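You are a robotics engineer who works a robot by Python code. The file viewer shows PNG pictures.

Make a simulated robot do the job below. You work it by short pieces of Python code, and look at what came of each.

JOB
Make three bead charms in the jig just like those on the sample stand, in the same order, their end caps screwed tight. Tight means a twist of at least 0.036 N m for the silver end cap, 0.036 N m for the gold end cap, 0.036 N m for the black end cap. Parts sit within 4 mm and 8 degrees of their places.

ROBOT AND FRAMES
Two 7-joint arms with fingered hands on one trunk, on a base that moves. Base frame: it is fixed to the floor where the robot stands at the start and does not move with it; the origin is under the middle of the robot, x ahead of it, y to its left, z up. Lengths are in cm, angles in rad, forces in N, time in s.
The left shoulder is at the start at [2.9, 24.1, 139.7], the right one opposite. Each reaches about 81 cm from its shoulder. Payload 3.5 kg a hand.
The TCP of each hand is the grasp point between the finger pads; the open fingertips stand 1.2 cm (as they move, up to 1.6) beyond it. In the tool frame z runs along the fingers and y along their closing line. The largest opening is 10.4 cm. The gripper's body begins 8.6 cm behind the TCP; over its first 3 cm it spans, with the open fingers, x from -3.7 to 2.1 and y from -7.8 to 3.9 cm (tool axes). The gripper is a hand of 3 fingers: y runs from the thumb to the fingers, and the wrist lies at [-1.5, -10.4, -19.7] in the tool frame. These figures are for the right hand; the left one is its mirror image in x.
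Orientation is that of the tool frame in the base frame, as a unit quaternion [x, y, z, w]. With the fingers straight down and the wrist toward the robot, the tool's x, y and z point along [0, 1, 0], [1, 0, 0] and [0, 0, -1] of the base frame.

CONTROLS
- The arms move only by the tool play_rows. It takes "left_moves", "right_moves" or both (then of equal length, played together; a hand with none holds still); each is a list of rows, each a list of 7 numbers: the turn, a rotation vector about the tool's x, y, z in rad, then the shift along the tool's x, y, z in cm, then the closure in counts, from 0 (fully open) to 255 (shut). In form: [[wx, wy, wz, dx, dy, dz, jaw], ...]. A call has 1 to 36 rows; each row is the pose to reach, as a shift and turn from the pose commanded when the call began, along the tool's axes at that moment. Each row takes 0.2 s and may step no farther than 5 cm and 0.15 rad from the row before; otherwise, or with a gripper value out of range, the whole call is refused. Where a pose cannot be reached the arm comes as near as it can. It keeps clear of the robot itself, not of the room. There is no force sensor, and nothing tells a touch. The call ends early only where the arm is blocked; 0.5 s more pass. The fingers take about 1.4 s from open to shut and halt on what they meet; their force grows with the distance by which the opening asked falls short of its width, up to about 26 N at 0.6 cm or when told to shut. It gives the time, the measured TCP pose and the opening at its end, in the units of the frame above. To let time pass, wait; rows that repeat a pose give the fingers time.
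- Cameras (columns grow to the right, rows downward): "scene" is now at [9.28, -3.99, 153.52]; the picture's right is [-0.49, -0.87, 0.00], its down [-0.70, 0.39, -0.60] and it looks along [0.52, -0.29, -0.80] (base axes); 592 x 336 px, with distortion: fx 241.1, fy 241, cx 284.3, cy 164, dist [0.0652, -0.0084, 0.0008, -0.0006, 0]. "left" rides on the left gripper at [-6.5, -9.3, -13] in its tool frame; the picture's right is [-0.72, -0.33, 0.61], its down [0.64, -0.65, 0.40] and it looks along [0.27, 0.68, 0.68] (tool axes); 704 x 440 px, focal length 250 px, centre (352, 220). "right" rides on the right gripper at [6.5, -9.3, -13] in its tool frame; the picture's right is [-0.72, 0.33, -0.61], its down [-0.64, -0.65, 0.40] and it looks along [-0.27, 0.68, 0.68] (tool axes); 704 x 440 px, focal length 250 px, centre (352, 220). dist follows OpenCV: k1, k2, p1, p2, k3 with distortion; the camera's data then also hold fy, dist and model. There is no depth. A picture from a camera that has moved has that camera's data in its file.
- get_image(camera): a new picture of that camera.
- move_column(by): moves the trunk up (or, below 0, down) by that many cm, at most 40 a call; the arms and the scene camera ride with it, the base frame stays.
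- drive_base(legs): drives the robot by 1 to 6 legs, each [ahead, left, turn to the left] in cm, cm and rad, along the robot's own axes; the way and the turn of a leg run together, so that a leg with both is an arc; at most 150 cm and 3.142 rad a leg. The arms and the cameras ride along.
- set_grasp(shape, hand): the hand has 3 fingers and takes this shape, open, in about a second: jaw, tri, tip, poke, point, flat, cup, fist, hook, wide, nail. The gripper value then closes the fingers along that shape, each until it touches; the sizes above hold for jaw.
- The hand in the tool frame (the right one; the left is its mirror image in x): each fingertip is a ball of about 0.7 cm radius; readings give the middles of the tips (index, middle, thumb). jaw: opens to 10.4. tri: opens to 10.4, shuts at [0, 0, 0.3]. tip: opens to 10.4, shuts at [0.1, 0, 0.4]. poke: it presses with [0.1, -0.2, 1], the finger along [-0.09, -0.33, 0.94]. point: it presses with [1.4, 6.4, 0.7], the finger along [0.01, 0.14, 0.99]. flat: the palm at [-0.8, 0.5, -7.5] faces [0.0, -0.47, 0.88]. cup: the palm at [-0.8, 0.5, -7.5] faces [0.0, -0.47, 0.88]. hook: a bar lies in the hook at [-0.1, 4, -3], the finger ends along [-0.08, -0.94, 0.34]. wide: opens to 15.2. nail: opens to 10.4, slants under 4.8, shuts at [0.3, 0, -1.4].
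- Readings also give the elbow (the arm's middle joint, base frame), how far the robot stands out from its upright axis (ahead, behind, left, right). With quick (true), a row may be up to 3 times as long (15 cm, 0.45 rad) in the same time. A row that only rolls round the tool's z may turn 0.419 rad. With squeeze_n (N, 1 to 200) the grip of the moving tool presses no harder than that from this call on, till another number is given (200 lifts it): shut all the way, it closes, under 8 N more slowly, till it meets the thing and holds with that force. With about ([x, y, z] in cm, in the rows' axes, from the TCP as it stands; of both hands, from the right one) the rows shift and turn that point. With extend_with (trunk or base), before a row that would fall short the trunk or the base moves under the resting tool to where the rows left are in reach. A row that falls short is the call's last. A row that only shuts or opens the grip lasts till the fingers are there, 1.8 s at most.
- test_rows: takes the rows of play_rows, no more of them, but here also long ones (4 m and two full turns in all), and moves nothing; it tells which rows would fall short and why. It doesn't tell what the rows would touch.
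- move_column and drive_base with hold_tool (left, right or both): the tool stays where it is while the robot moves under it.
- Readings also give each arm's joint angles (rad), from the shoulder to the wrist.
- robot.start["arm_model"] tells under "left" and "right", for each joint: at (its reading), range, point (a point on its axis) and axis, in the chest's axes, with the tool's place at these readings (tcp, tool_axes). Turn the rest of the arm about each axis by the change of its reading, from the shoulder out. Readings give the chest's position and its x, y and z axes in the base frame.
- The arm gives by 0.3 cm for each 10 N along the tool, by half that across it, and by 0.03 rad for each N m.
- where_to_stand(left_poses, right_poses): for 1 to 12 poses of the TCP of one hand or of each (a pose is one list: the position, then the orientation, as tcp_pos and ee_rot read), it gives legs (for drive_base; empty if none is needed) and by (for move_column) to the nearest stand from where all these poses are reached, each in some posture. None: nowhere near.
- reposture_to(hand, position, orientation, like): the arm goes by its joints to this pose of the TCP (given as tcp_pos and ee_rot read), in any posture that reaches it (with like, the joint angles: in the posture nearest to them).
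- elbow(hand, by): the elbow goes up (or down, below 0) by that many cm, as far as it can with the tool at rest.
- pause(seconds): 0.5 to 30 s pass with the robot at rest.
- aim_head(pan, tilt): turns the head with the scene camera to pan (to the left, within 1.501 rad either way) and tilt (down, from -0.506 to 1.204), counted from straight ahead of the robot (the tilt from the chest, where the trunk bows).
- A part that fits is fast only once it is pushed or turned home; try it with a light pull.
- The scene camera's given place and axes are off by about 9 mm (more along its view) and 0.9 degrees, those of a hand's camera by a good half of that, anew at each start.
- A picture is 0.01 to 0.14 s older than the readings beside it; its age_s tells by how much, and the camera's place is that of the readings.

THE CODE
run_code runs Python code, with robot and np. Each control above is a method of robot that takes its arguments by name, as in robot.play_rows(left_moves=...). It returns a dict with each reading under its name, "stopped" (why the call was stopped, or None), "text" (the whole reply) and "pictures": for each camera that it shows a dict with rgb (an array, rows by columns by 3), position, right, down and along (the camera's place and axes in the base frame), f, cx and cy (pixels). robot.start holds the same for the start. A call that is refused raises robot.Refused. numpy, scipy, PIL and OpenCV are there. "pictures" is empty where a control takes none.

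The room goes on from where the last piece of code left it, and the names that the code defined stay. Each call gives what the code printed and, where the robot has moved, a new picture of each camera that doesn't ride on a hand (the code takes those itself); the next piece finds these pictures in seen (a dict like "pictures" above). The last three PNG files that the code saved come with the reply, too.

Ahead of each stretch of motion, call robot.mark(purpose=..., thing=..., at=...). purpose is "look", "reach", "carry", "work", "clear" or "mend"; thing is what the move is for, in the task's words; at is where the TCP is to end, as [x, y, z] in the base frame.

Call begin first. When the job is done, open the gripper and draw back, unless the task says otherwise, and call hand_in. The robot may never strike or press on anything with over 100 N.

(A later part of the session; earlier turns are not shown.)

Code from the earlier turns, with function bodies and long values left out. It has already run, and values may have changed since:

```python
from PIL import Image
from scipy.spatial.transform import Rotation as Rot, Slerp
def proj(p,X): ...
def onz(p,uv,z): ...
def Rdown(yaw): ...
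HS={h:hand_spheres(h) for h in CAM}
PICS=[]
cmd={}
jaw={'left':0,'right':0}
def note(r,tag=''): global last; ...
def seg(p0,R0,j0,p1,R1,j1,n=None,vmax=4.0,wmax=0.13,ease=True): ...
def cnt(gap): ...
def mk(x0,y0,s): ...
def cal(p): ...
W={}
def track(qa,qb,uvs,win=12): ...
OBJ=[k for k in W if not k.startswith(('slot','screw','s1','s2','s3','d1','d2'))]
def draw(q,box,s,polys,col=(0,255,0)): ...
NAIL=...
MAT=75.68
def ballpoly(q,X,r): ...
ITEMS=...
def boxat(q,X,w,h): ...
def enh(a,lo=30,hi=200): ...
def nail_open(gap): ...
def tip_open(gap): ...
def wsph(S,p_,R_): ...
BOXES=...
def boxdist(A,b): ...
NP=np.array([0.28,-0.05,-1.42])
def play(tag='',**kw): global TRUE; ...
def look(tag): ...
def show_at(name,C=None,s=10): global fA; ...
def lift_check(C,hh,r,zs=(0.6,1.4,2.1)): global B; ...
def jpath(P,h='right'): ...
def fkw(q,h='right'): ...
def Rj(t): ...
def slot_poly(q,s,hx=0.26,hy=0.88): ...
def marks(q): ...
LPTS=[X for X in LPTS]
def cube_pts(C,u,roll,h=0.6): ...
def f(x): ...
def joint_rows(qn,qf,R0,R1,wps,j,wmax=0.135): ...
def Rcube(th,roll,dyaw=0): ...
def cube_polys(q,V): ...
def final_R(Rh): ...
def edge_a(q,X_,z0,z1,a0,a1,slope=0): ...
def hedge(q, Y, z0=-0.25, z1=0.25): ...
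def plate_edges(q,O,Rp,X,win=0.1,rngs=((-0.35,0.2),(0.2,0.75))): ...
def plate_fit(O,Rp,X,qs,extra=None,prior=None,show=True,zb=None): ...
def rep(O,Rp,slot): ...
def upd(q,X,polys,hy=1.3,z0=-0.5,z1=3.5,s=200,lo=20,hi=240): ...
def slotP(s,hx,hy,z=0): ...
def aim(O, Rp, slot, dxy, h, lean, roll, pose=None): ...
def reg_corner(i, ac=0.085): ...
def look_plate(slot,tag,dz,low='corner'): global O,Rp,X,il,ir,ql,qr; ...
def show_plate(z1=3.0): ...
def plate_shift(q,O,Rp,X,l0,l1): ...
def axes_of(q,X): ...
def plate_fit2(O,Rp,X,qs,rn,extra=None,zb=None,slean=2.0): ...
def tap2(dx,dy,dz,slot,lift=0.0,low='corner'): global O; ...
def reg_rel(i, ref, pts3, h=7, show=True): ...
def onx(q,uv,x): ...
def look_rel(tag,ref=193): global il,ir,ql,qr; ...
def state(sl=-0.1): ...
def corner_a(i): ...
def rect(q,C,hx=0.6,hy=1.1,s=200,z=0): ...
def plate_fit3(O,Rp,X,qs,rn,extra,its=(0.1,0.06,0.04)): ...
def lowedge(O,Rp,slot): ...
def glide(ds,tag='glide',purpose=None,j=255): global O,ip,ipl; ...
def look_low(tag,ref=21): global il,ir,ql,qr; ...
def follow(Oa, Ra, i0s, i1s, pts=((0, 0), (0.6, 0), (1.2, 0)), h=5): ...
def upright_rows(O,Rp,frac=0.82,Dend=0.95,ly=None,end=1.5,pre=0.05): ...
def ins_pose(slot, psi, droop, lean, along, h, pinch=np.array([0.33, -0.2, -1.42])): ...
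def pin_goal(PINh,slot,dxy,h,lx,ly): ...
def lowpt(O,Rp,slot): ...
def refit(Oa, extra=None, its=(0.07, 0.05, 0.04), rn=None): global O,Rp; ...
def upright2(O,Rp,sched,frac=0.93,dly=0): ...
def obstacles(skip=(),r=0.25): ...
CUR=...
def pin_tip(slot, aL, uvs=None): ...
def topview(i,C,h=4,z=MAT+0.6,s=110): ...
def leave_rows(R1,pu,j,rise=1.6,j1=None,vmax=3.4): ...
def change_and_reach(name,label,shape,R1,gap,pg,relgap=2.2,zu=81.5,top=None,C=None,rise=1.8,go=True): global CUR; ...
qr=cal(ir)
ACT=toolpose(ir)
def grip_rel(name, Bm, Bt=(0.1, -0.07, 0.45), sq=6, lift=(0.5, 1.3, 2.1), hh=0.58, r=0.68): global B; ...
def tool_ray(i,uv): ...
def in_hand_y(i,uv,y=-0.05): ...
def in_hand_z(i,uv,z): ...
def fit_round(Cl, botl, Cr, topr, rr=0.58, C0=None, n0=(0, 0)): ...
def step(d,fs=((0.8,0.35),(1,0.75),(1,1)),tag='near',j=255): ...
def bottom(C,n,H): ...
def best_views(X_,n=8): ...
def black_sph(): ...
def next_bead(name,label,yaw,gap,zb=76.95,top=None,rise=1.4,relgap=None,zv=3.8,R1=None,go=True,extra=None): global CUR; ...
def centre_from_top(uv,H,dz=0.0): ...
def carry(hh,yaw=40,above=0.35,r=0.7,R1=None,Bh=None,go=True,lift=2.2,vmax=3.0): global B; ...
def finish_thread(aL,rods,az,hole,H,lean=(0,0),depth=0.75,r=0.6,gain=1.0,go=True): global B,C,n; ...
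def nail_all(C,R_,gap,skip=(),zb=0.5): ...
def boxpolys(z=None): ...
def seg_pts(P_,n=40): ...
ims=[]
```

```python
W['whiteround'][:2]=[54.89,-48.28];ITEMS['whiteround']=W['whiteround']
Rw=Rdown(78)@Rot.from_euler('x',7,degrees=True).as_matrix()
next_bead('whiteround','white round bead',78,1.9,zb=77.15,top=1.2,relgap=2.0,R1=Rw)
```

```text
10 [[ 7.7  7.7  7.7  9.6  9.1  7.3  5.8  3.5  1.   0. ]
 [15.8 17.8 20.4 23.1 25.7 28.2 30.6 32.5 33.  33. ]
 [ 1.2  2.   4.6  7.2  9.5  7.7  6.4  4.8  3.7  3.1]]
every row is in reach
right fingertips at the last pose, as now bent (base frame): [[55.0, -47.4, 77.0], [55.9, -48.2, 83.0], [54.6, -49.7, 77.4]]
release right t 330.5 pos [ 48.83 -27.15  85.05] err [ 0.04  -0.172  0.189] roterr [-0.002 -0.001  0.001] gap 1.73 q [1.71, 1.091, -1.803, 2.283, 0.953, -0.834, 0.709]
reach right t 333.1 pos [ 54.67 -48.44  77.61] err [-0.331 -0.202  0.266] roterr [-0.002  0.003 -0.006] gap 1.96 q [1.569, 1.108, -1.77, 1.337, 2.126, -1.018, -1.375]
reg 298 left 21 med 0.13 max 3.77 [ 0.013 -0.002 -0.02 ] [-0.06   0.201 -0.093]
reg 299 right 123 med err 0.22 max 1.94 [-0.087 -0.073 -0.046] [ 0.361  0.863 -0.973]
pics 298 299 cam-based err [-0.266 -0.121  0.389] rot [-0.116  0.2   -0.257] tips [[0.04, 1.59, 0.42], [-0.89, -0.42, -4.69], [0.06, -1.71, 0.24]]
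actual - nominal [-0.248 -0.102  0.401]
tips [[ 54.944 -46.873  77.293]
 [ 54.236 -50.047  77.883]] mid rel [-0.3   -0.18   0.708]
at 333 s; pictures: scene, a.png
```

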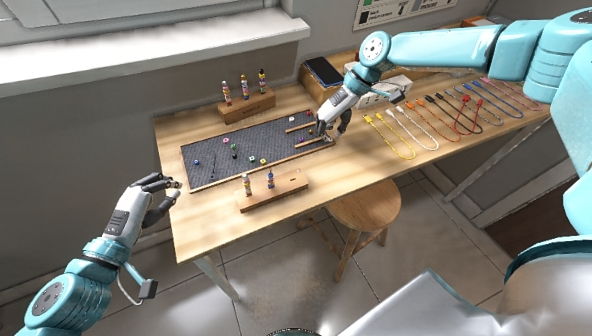

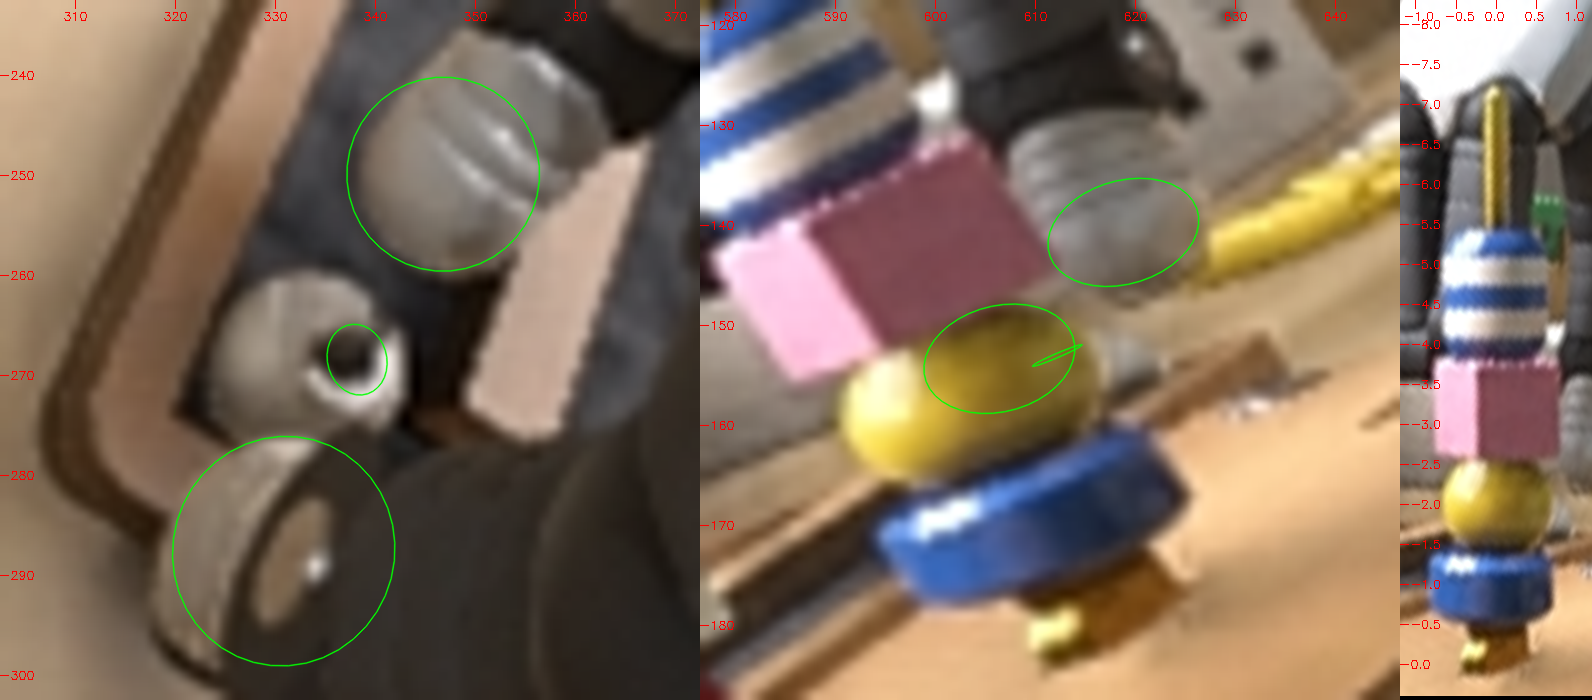

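```python
def round_in_hand(uv):
    Xc_=onz(qr,uv,MAT+0.62);Bm=ACT[1].T@(Xc_-ACT[0]);print('at',Xc_.round(2),'in hand',Bm.round(2));return Bm,Xc_
Bm,Xw=round_in_hand(fA(307,365));d=Xw+[0,0,0.4]-(ACT[0]+ACT[1]@np.array([0.08,-0.02,0.45]))
def reach_step(d,name,C_):
    p0,R0=cmd['right'];j=jaw['right'];A0=ACT[0].copy();P=[(p0+d*[a,a,b],R0,j) for a,b in((0.75,0.4),(1,0.8),(1,1))]
    robot.mark(purpose='reach',thing=CUR,at=[float(v) for v in P[-1][0]]);play('near',right=P);look('near');print('asked',d.round(2),'moved',(ACT[0]-A0).round(2));show_at(name,C_)
reach_step(d,'whiteround',Xw+[0,0,0.58])
```

```text
at [ 54.81 -48.25  76.3 ] in hand [-0.05  0.3   1.41]
near right t 333.8 pos [ 55.11 -48.32  77.15] err [ 0.011 -0.208  0.327] roterr [-0.    -0.    -0.003] gap 1.96 q [1.555, 1.093, -1.766, 1.319, 2.128, -1.009, -1.381]
reg 300 left 21 med 0.12 max 0.87 [ 0.009 -0.019 -0.007] [-0.501  0.05   0.08 ]
reg 301 right 135 med err 0.23 max 2.21 [-0.062 -0.151 -0.043] [-0.608  0.185 -0.442]
pics 300 301 cam-based err [-0.103 -0.012  0.281] rot [-0.074 -0.087 -0.063] tips [[0.04, 1.59, 0.42], [-0.89, -0.42, -4.69], [0.06, -1.71, 0.24]]
actual - nominal [-0.152 -0.033  0.362]
asked [ 0.17  0.17 -0.59] moved [ 0.26  0.23 -0.63]
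tips [[ 55.208 -46.639  76.663]
 [ 54.495 -49.812  77.255]] mid rel [0.046 0.026 0.079]
at 334 s; pictures: scene, a.png
```

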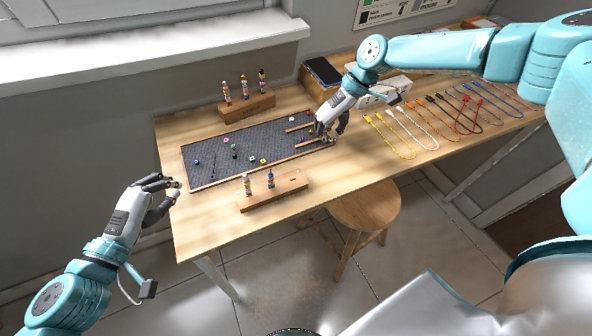

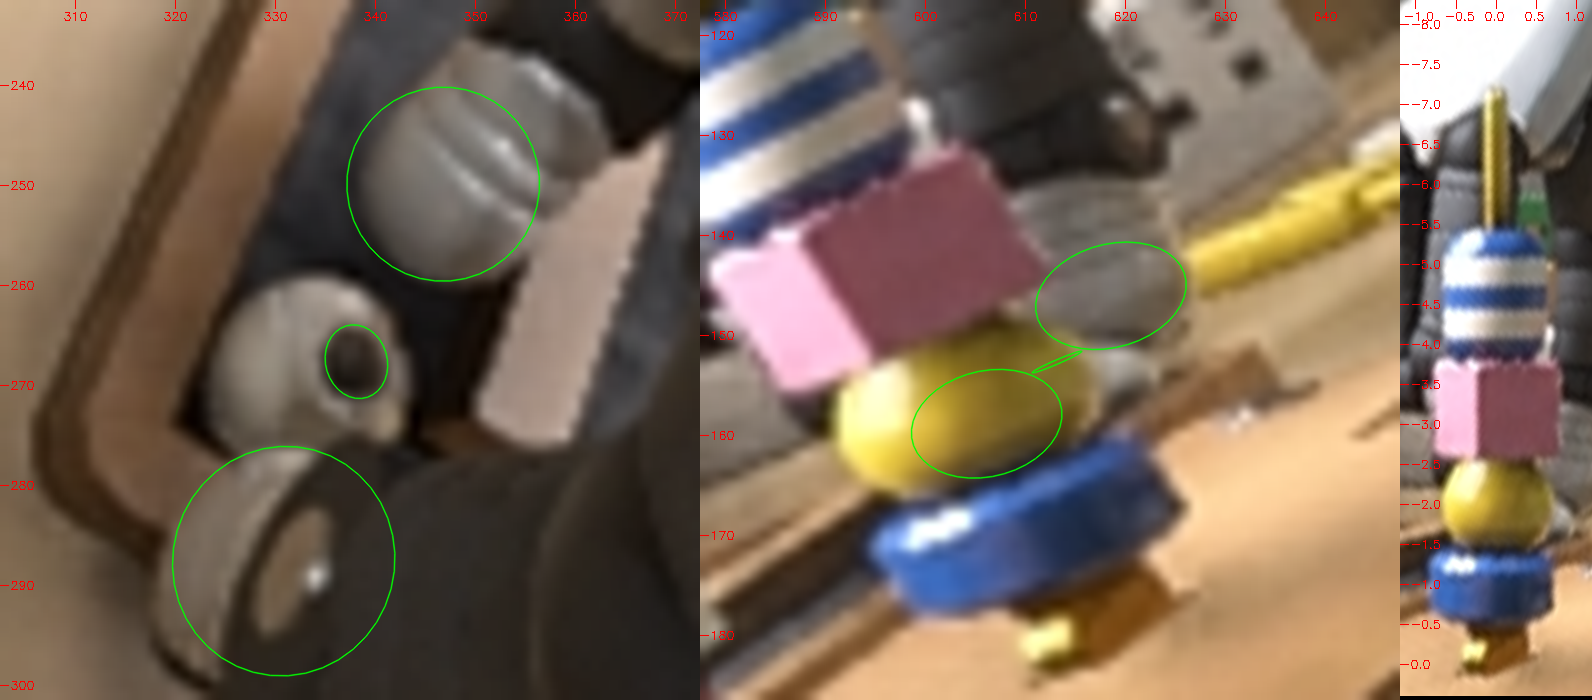

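```python
Bm,Xw=round_in_hand(fA(309,374));Cg=grip_rel('whiteround',Bm,Bt=(0.1,-0.04,0.39),sq=5)
```

```text
at [ 54.77 -48.25  76.3 ] in hand [ 0.19 -0.07  0.82]
move [-0.108 -0.061 -0.422]
grip right t 335.7 pos [ 54.99 -48.14  76.83] err [-0.02   0.02   0.438] roterr [ 0.001 -0.001 -0.002] gap 0.7 q [1.548, 1.091, -1.765, 1.319, 2.126, -1.002, -1.382]
reg 302 left 20 med 0.13 max 2.11 [ 0.012 -0.03  -0.036] [-0.19  -0.279  0.454]
reg 303 right 121 med err 0.24 max 1.76 [-0.066 -0.197 -0.094] [0.222 0.49  1.275]
pics 302 303 cam-based err [-0.068  0.15   0.488] rot [ 0.001 -0.114 -0.117] tips [[0.14, 1.17, 0.45], [-0.83, -0.3, -5.24], [0.0, -1.1, 0.28]]
actual - nominal [-0.098  0.143  0.561]
in hand [ 0.116 -0.198  0.61 ]
tips [[ 54.969 -46.914  76.463]
 [ 54.625 -49.123  76.915]] mid rel [ 0.026  0.233 -0.191]
at 336 s; pictures: scene, a.png
```

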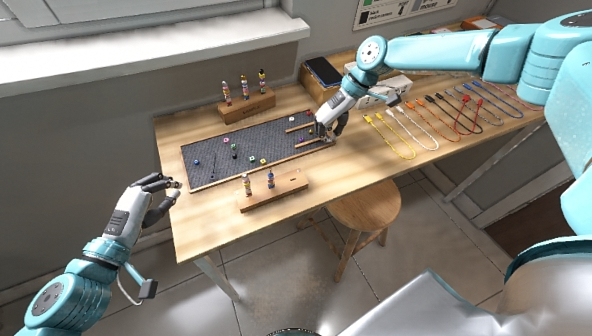

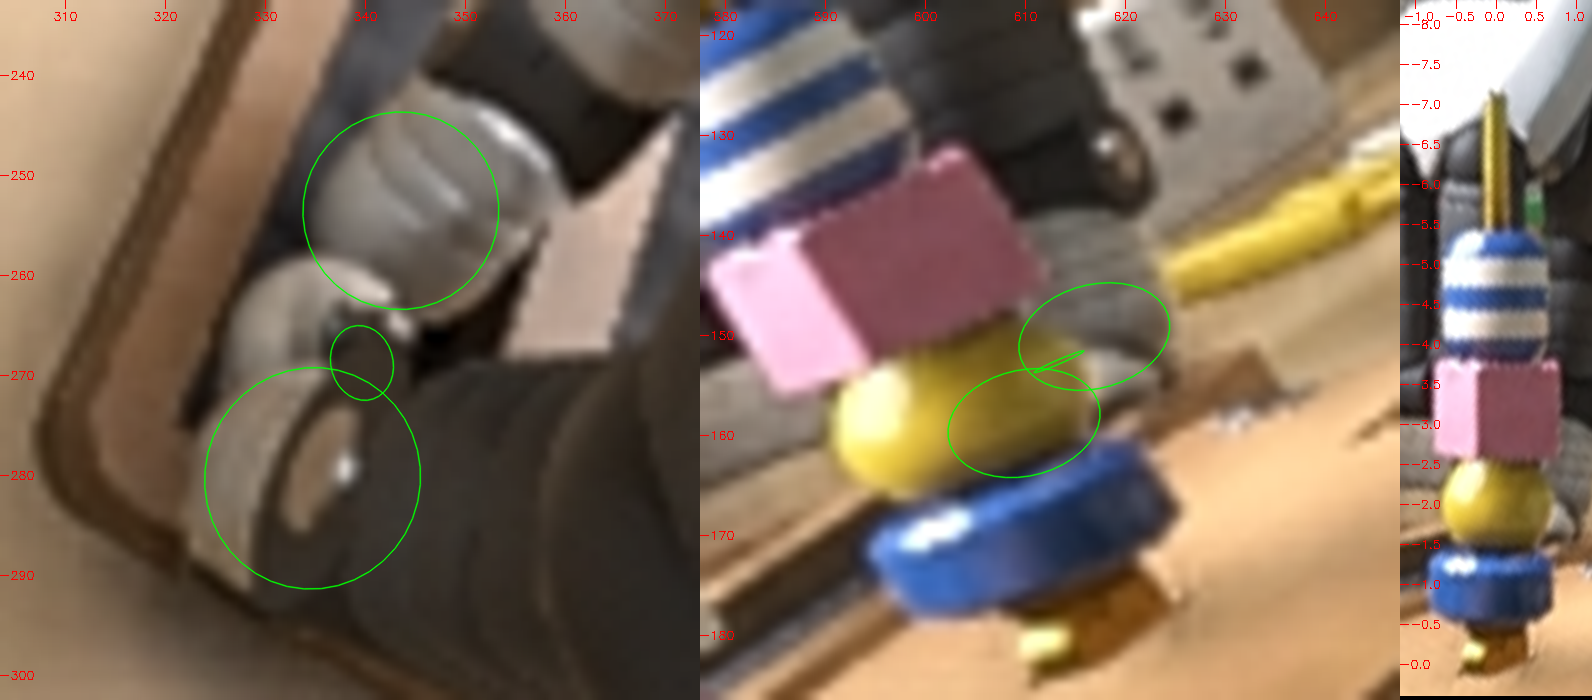

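```python
lift_check(ACT[0]+ACT[1]@np.array([0.18,-0.05,0.6]),0.58,0.68)
```

```text
[ 0.18 -0.05  0.6 ]
lift right t 336.9 pos [ 55.   -48.29  78.78] err [-0.021 -0.165  0.248] roterr [-0.001  0.003  0.   ] gap 0.0 q [1.581, 1.115, -1.751, 1.353, 2.107, -1.038, -1.347]
reg 304 left 21 med 0.1 max 0.31 [-0.005 -0.01  -0.012] [-0.382  0.017  0.028]
reg 305 right 141 med err 0.22 max 1.94 [-0.093  0.026 -0.087] [-0.784 -0.417  0.1  ]
pics 304 305 cam-based err [-0.156 -0.03   0.174] rot [-0.07   0.113  0.065] tips [[0.06, 0.69, 0.41], [-0.89, -0.4, -4.81], [-0.08, -0.68, 0.3]]
actual - nominal [-0.175 -0.001  0.286]
(303, 235, 367, 299)
at 337 s; pictures: scene, a.png
```

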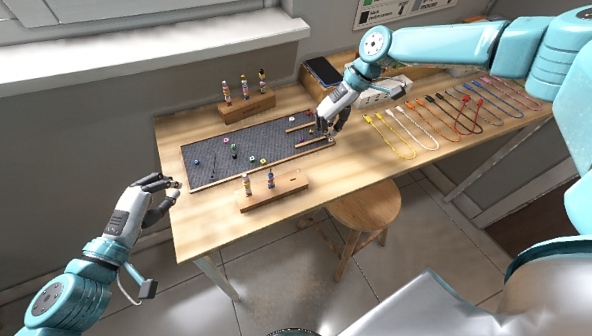

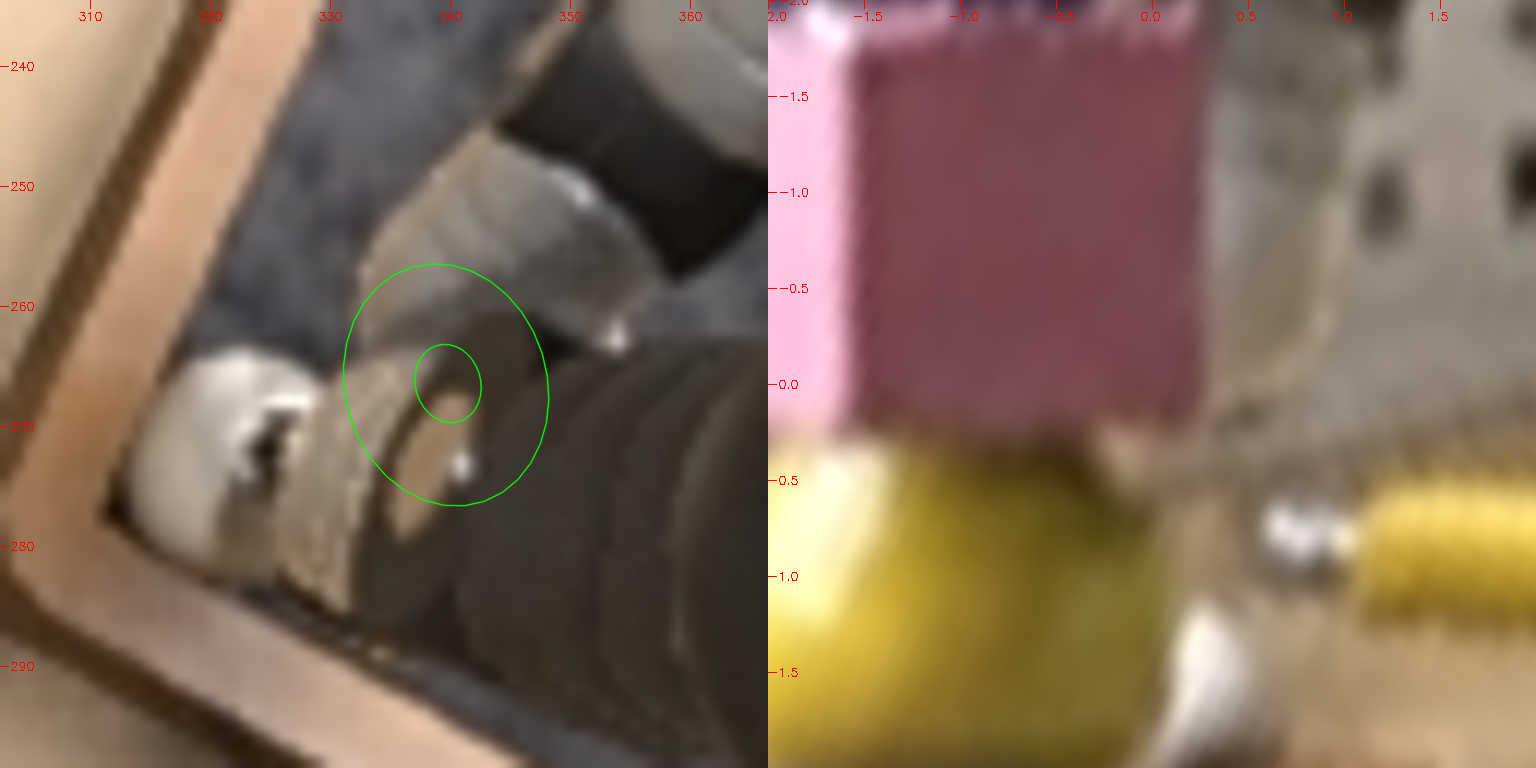

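```python
fH=mk(303,235,12);Xw=onz(qr,fH(240,465),MAT+0.62);print(Xw,onz(qr,fH(268,447),MAT+1.15))
W['whiteround'][:2]=Xw[:2];ITEMS['whiteround']=W['whiteround']
for roll in(0,4,7):
  for y_ in(70,78,84):
    R_=Rdown(y_)@Rot.from_euler('x',roll,degrees=True).as_matrix();p_=np.r_[Xw[:2],76.62]-R_@NP;A=wsph(nail_open(2.0),p_,R_);print(roll,y_,{k:round(float(boxdist(A,BOXES[k])),2) for k in('d2','front','right')},'mat',round(float((A[:,2]-A[:,3]).min()-MAT),2),'tcp z',p_[2].round(2))
Image.fromarray(np.hstack([enh(draw(PICS[i],(325,235,385,285),10,[]),0,200) for i in (233,249,255)])).save('a.png')
```

```text
[ 54.662 -48.332  76.3  ] [ 54.566 -48.342  76.83 ]
0 70 {'d2': -0.07, 'front': -0.03, 'right': -0.04} mat 0.17 tcp z 75.2
0 78 {'d2': 0.36, 'front': 0.05, 'right': -0.02} mat 0.17 tcp z 75.2
0 84 {'d2': 0.65, 'front': 0.02, 'right': -0.02} mat 0.17 tcp z 75.2
4 70 {'d2': -0.21, 'front': 0.08, 'right': 0.07} mat 0.05 tcp z 75.2
4 78 {'d2': 0.27, 'front': 0.08, 'right': 0.08} mat 0.05 tcp z 75.2
4 84 {'d2': 0.54, 'front': -0.07, 'right': 0.08} mat 0.05 tcp z 75.2
7 70 {'d2': -0.27, 'front': 0.16, 'right': 0.15} mat -0.04 tcp z 75.2
7 78 {'d2': 0.25, 'front': 0.03, 'right': 0.16} mat -0.04 tcp z 75.2
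7 84 {'d2': 0.29, 'front': -0.12, 'right': 0.16} mat -0.04 tcp z 75.2
at 337 s; pictures: a.png
```

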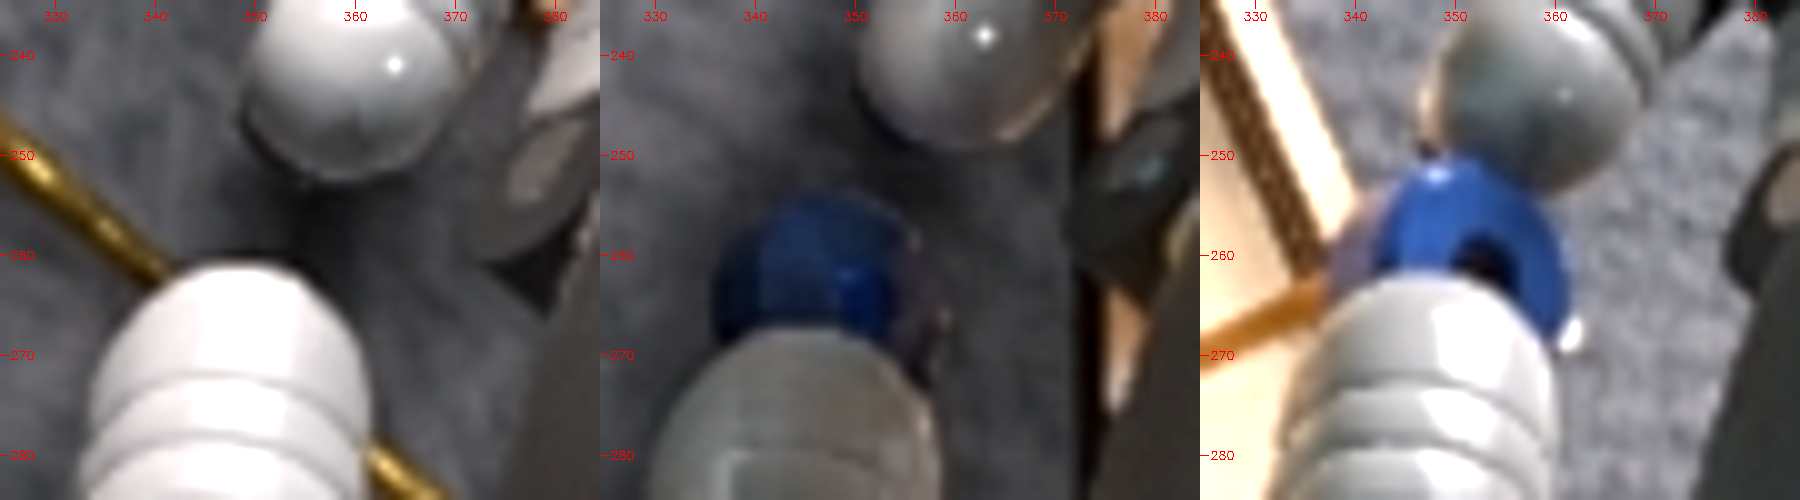

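```python
W['whiteround'][:2]=[54.62,-48.33];Rw=Rdown(77)@Rot.from_euler('x',4,degrees=True).as_matrix();p0,R0=cmd['right']
pg=np.r_[W['whiteround'][:2],77.25]-Rw@NP+[0.12,0.05,0];pu=np.r_[pg[:2],79.7]
robot.mark(purpose='mend',thing=CUR,at=[float(v) for v in pg]);play('rise',right=seg(p0,R0,255,pu,Rw,200,n=2))
note(robot.set_grasp(shape='nail',hand='right'),'nail');jaw['right']=0;HS['right']=NAIL;jo=cnt(2.0)
play('reach',right=[(pu+(pg-pu)*t,Rw,jo) for t in(0.01,0.04,0.1,0.22,0.42,0.68,0.9,1)]);look('at');show_at('whiteround',np.r_[W['whiteround'][:2],MAT+1.2])
```

```text
rise right t 337.8 pos [ 55.   -48.53  80.05] err [-0.002 -0.139  0.35 ] roterr [-0.005 -0.003  0.   ] gap 2.09 q [1.576, 1.143, -1.717, 1.351, 2.161, -1.056, -1.386]
reach right t 342.9 pos [ 54.98 -48.41  76.09] err [-0.022 -0.019  0.26 ] roterr [-0.003 -0.004  0.   ] gap 2.04 q [1.477, 1.096, -1.703, 1.276, 2.183, -1.0, -1.461]
reg 306 left 21 med 0.16 max 1.04 [0.013 0.004 0.004] [-0.052  0.112 -0.183]
reg 307 right 107 med err 0.21 max 1.91 [-0.043 -0.067 -0.069] [-0.508  0.005  1.176]
pics 306 307 cam-based err [-0.043  0.104  0.223] rot [-0.163 -0.196  0.11 ] tips [[0.28, 1.73, -1.31], [-0.92, -0.25, -4.71], [0.23, -1.78, -1.46]]
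actual - nominal [-0.078  0.104  0.28 ]
tips [[ 55.01  -46.471  77.408]
 [ 54.278 -49.884  77.809]] mid rel [0.024 0.153 0.728]
at 343 s; pictures: scene, a.png
```

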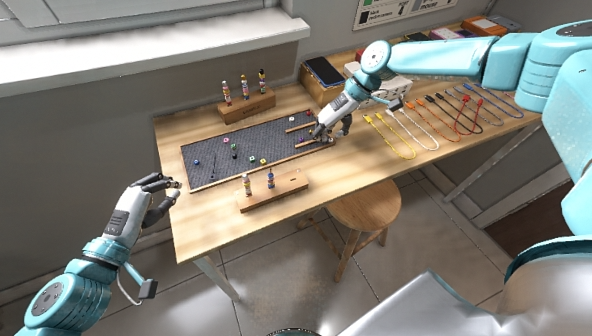

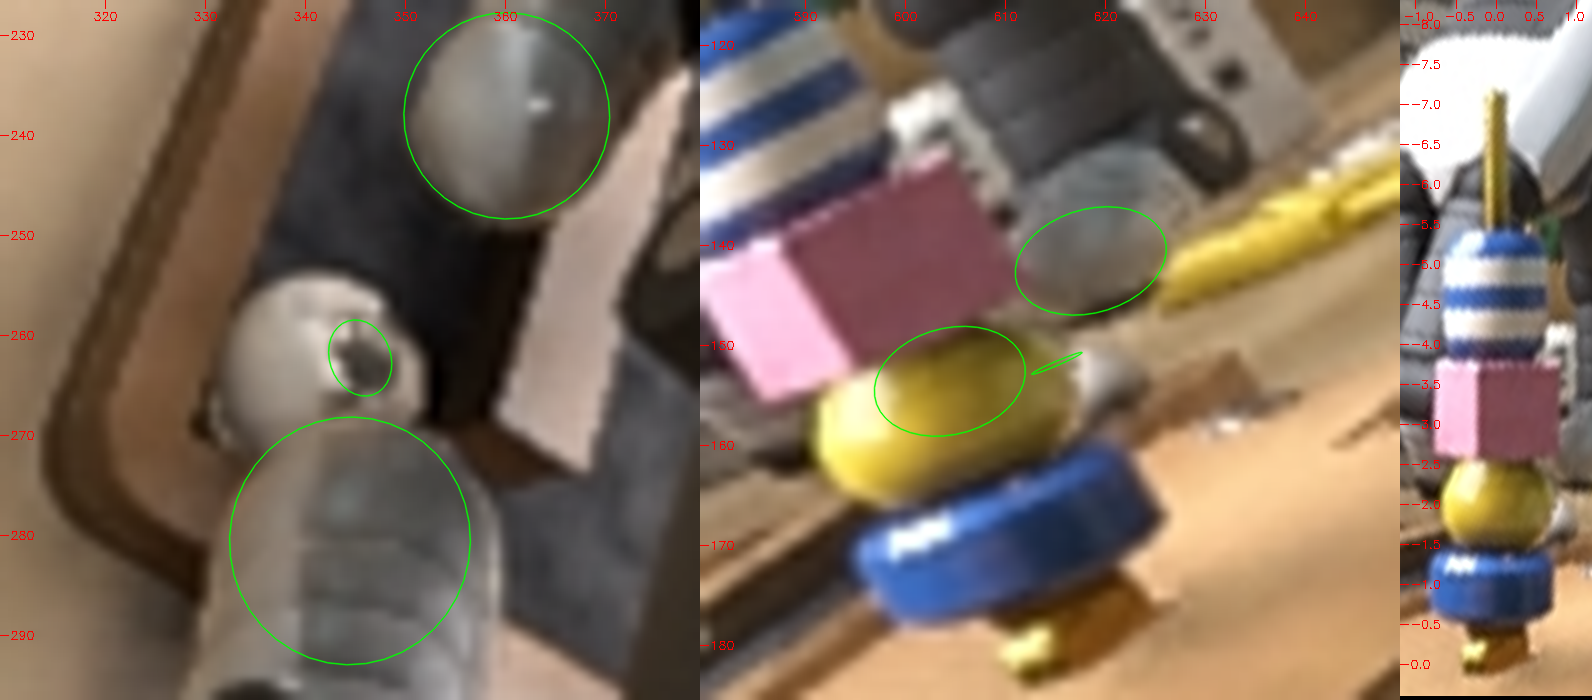

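```python
Bm,Xw=round_in_hand(fA(322,373));p0,R0=cmd['right'];d=(Xw-(ACT[0]+ACT[1]@np.array([0.28,-0.08,-1.1])));d[2]=-1.14;j=jaw['right'];print(d)
robot.mark(purpose='mend',thing=CUR,at=[float(v) for v in p0+d])
play('grip',right=[(p0+d*[.9,.9,.4],R0,j),(p0+d*[1,1,.85],R0,j),(p0+d,R0,j),(p0+d,R0,255)],squeeze_n=5);ITEMS.pop('whiteround',None);look('grip');B=ACT[1].T@(Xw-ACT[0]);print(B);show_at('whiteround',Xw+[0,0,0.58])
```

```text
at [ 54.7  -48.26  76.3 ] in hand [ 0.26 -0.05 -0.24]
[ 0.016 -0.037 -1.14 ]
grip right t 344.7 pos [ 54.89 -48.71  74.96] err [-0.147 -0.303  0.271] roterr [-0.002  0.     0.   ] gap 1.46 q [1.447, 1.082, -1.696, 1.244, 2.192, -0.993, -1.491]
reg 308 left 17 med 0.34 max 1.14 [ 0.144 -0.033  0.066] [-0.079 -1.411  0.686]
reg 309 right 92 med err 0.25 max 2.03 [-0.225 -0.028 -0.011] [ 1.842 -0.381  2.071]
pics 308 309 cam-based err [-0.144 -0.216  0.303] rot [0.04  0.16  0.064] tips [[0.24, 1.21, -1.51], [-0.92, -0.32, -4.98], [0.25, -1.64, -1.49]]
actual - nominal [-0.16  -0.195  0.359]
[ 0.27   0.214 -1.327]
tips [[ 54.872 -47.308  76.584]
 [ 54.231 -50.079  76.768]] mid rel [-0.145 -0.432 -0.204]
at 346 s; pictures: scene, a.png
```

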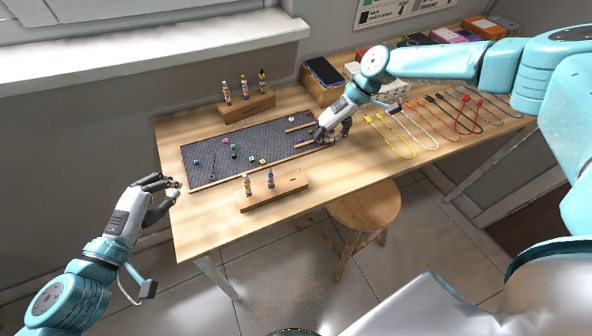

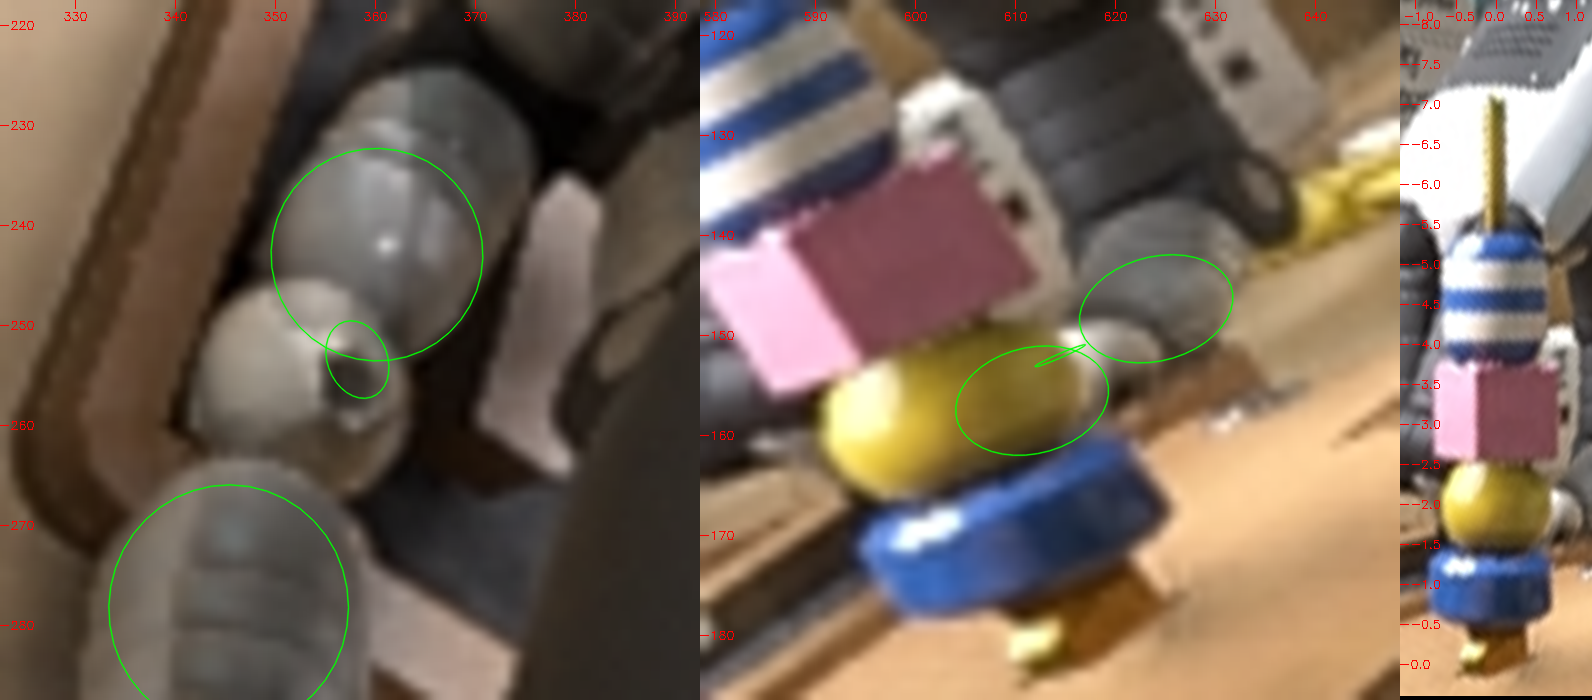

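```python
p0,R0=cmd['right'];d=np.array([0.1,0.3,0.2])
robot.mark(purpose='mend',thing=CUR,at=[float(v) for v in p0+d])
play('ease',right=[(p0+d*[0.3,0.3,1],R0,255),(p0+d,R0,255),(p0+d,R0,255),(p0+d,R0,255)]);look('grip');B=ACT[1].T@(Xw-ACT[0]);print(B);show_at('whiteround',Xw+[0,0,0.58])
```

```text
ease right t 347.9 pos [ 55.06 -48.32  75.18] err [-0.061 -0.153  0.275] roterr [-0.003 -0.003 -0.001] gap 0.77 q [1.501, 1.086, -1.761, 1.269, 2.217, -0.974, -1.482]
reg 310 left 20 med 0.52 max 2.92 [ 0.166 -0.008  0.106] [ 0.11  -1.192 -0.839]
reg 311 right 103 med err 0.33 max 2.17 [-0.077  0.246 -0.211] [ 3.804 -5.228  1.109]
pics 310 311 cam-based err [-0.155 -0.275  0.317] rot [-0.016  0.236  0.122] tips [[0.32, 0.98, -1.41], [-0.88, -0.23, -5.68], [0.16, -1.31, -1.56]]
actual - nominal [-0.187 -0.314  0.389]
[ 0.305  0.038 -1.083]
tips [[ 54.819 -47.34   76.731]
 [ 54.476 -49.593  77.047]] mid rel [-0.049 -0.205  0.009]
at 348 s; pictures: scene, a.png
```

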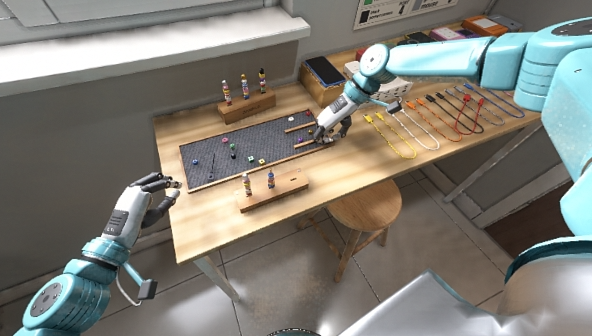

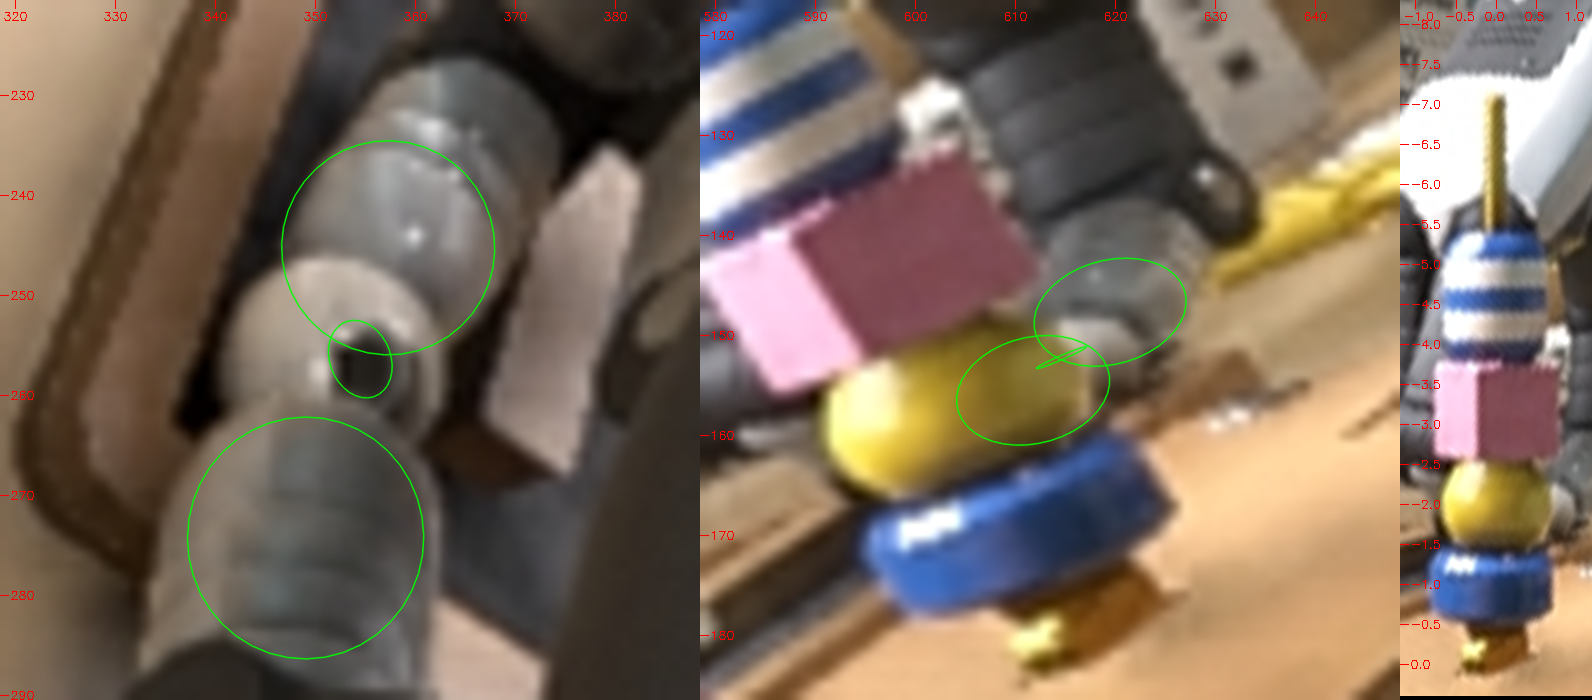

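```python
lift_check(ACT[0]+ACT[1]@np.array([0.3,-0.1,-1.08]),0.58,0.68)
```

```text
[ 0.3  -0.1  -1.08]
lift right t 348.8 pos [ 55.14 -48.21  77.22] err [ 0.025 -0.019  0.209] roterr [-0.003 -0.007 -0.003] gap 0.79 q [1.541, 1.11, -1.749, 1.311, 2.19, -1.005, -1.435]
reg 312 left 20 med 0.67 max 2.63 [ 0.2   -0.007  0.129] [ 0.457 -1.422 -1.259]
reg 313 right 101 med err 0.3 max 1.8 [-0.025  0.269 -0.247] [ 5.505 -8.379  4.119]
pics 312 313 cam-based err [-0.038 -0.227  0.279] rot [ 0.011  0.154 -0.005] tips [[0.32, 0.98, -1.41], [-0.88, -0.23, -5.68], [0.16, -1.31, -1.56]]
actual - nominal [-0.075 -0.29   0.357]
(316, 228, 380, 292)
at 349 s; pictures: scene, a.png
```

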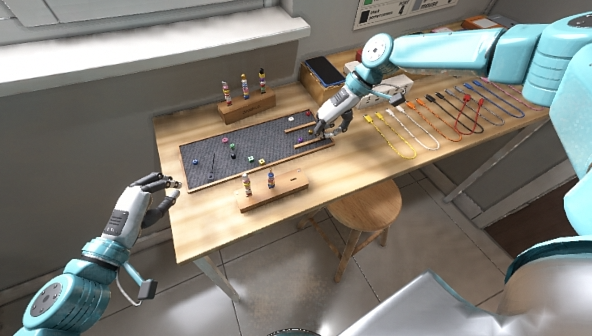

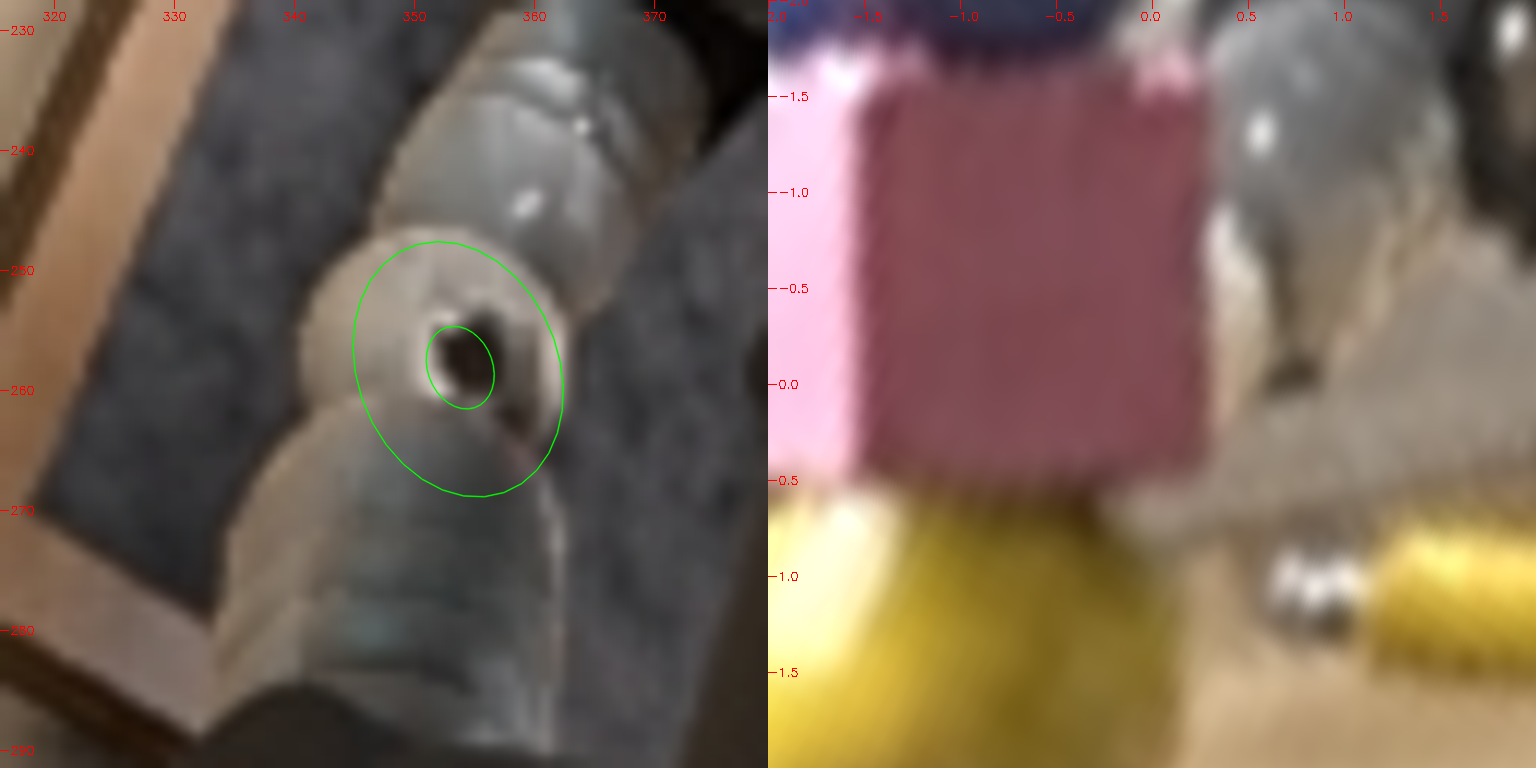

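```python
qa=cal(306);LP=np.array(LPTS);uv=np.array([proj(qa,X_) for X_ in LP]);t=track(PICS[306],PICS[312],uv,9)
for k in range(len(LP)): print(k,LP[k].round(1),uv[k].round(0),t[k].round(2))
Image.fromarray(PICS[313]['rgb']).resize((1408,880),Image.BICUBIC).save('a.png');Image.fromarray(PICS[312]['rgb'][60:340,330:704]).resize((1496,1120),Image.BICUBIC).save('b.png');print(OBJ)
```

```text
0 [ 49.2 -21.5  77.4] [582. 209.] [-0.16  0.36  1.  ]
1 [ 48.7 -27.   77.4] [619. 180.] [-0.09  0.27  1.  ]
2 [ 48.1 -32.4  77.4] [650. 156.] [-0.18  0.44  0.97]
3 [ 51.1 -19.4  77.4] [537. 229.] [-0.08  0.24  0.99]
4 [ 49.6 -34.9  77.4] [634. 157.] [0.04 0.51 0.98]
5 [ 59.1 -26.7  76.9] [497. 225.] [-2.28  1.33  0.98]
6 [ 68.7 -23.3  76.4] [425. 255.] [-1.26  0.95  0.97]
7 [ 57.4 -38.6  76.4] [562. 187.] [-0.15  0.29  1.  ]
8 [ 56.4 -48.   76.4] [600. 162.] [-0.2   0.31  0.99]
9 [ 63.7 -39.4  76.4] [518. 202.] [-0.53  0.63  0.98]
10 [ 77.8 -28.6  86.9] [386. 199.] [0.04 0.12 0.94]
11 [ 77.9 -34.   86.9] [406. 190.] [-0.16  0.06  0.95]
12 [ 78.1 -39.5  86.9] [425. 181.] [-0.05  0.07  0.98]
13 [ 59.  -16.   76.3] [438. 276.] [-3.15  1.73  0.99]
14 [ 47.1 -18.3  77.4] [605. 219.] [-0.19  0.34  1.  ]
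15 [ 46.8 -18.2  75.4] [631. 251.] [-0.2   0.38  1.  ]
16 [ 51.2 -18.5  75.4] [545. 260.] [-0.19  0.24  1.  ]
17 [ 55.9 -10.2  76.4] [411. 312.] [-3.72  2.02  1.  ]
18 [ 57.3 -10.   75.4] [406. 324.] [-4.35  2.35  1.  ]
19 [ 52.4 -46.8  76.4] [637. 149.] [-0.74  0.58  0.97]
20 [ 75.8 -24.8  79.5] [396. 241.] [0.31 0.01 0.92]
21 [ 92.    0.1 138.5] [122.  50.] [0.25 0.39 0.95]
22 [ 92.2   2.5 129.2] [126.  91.] [0.11 0.24 0.95]
23 [ 92.9   8.9 153.9] [38. -8.] [nan nan  0.]
24 [ 89.  -29.6 106. ] [326. 143.] [0.06 0.12 1.  ]
25 [ 88.3 -37.1  95.5] [374. 171.] [-0.17  0.28  1.  ]
26 [ 86.5 -54.9 115. ] [393.  87.] [0.04 0.24 1.  ]
27 [505.6   5.8 455.3] [156. 110.] [-0.17 -0.65  0.98]
28 [548.6   5.6 393.5] [176. 152.] [-0.39 -0.96  0.99]
29 [ 488.9 -155.9  448. ] [248.  92.] [0.07 0.11 1.  ]
30 [ 530.6 -170.2  381.9] [268. 131.] [0.04 0.09 1.  ]
31 [531.2 163.7 372.4] [ 65. 185.] [0.07 0.02 1.  ]
32 [459.2 323.7 344.7] [-184.  232.] [nan nan  0.]
['pinkcube', 'greencube', 'yellowcube', 'whitecube', 'pinkdisc', 'yellowdisc', 'bluedisc', 'whitedisc', 'blackeye', 'silvereye', 'goldeye', 'blacktip', 'silvertip', 'goldtip', 'redround1', 'redround2', 'blueround', 'pinkround', 'purpleround', 'yellowround', 'whiteround', 'bluestripe', 'greenstripe', 'redstripe', 'silvercap', 'blackcap', 'goldcap', 'whitecube2']
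at 349 s; pictures: a.png, b.png
```

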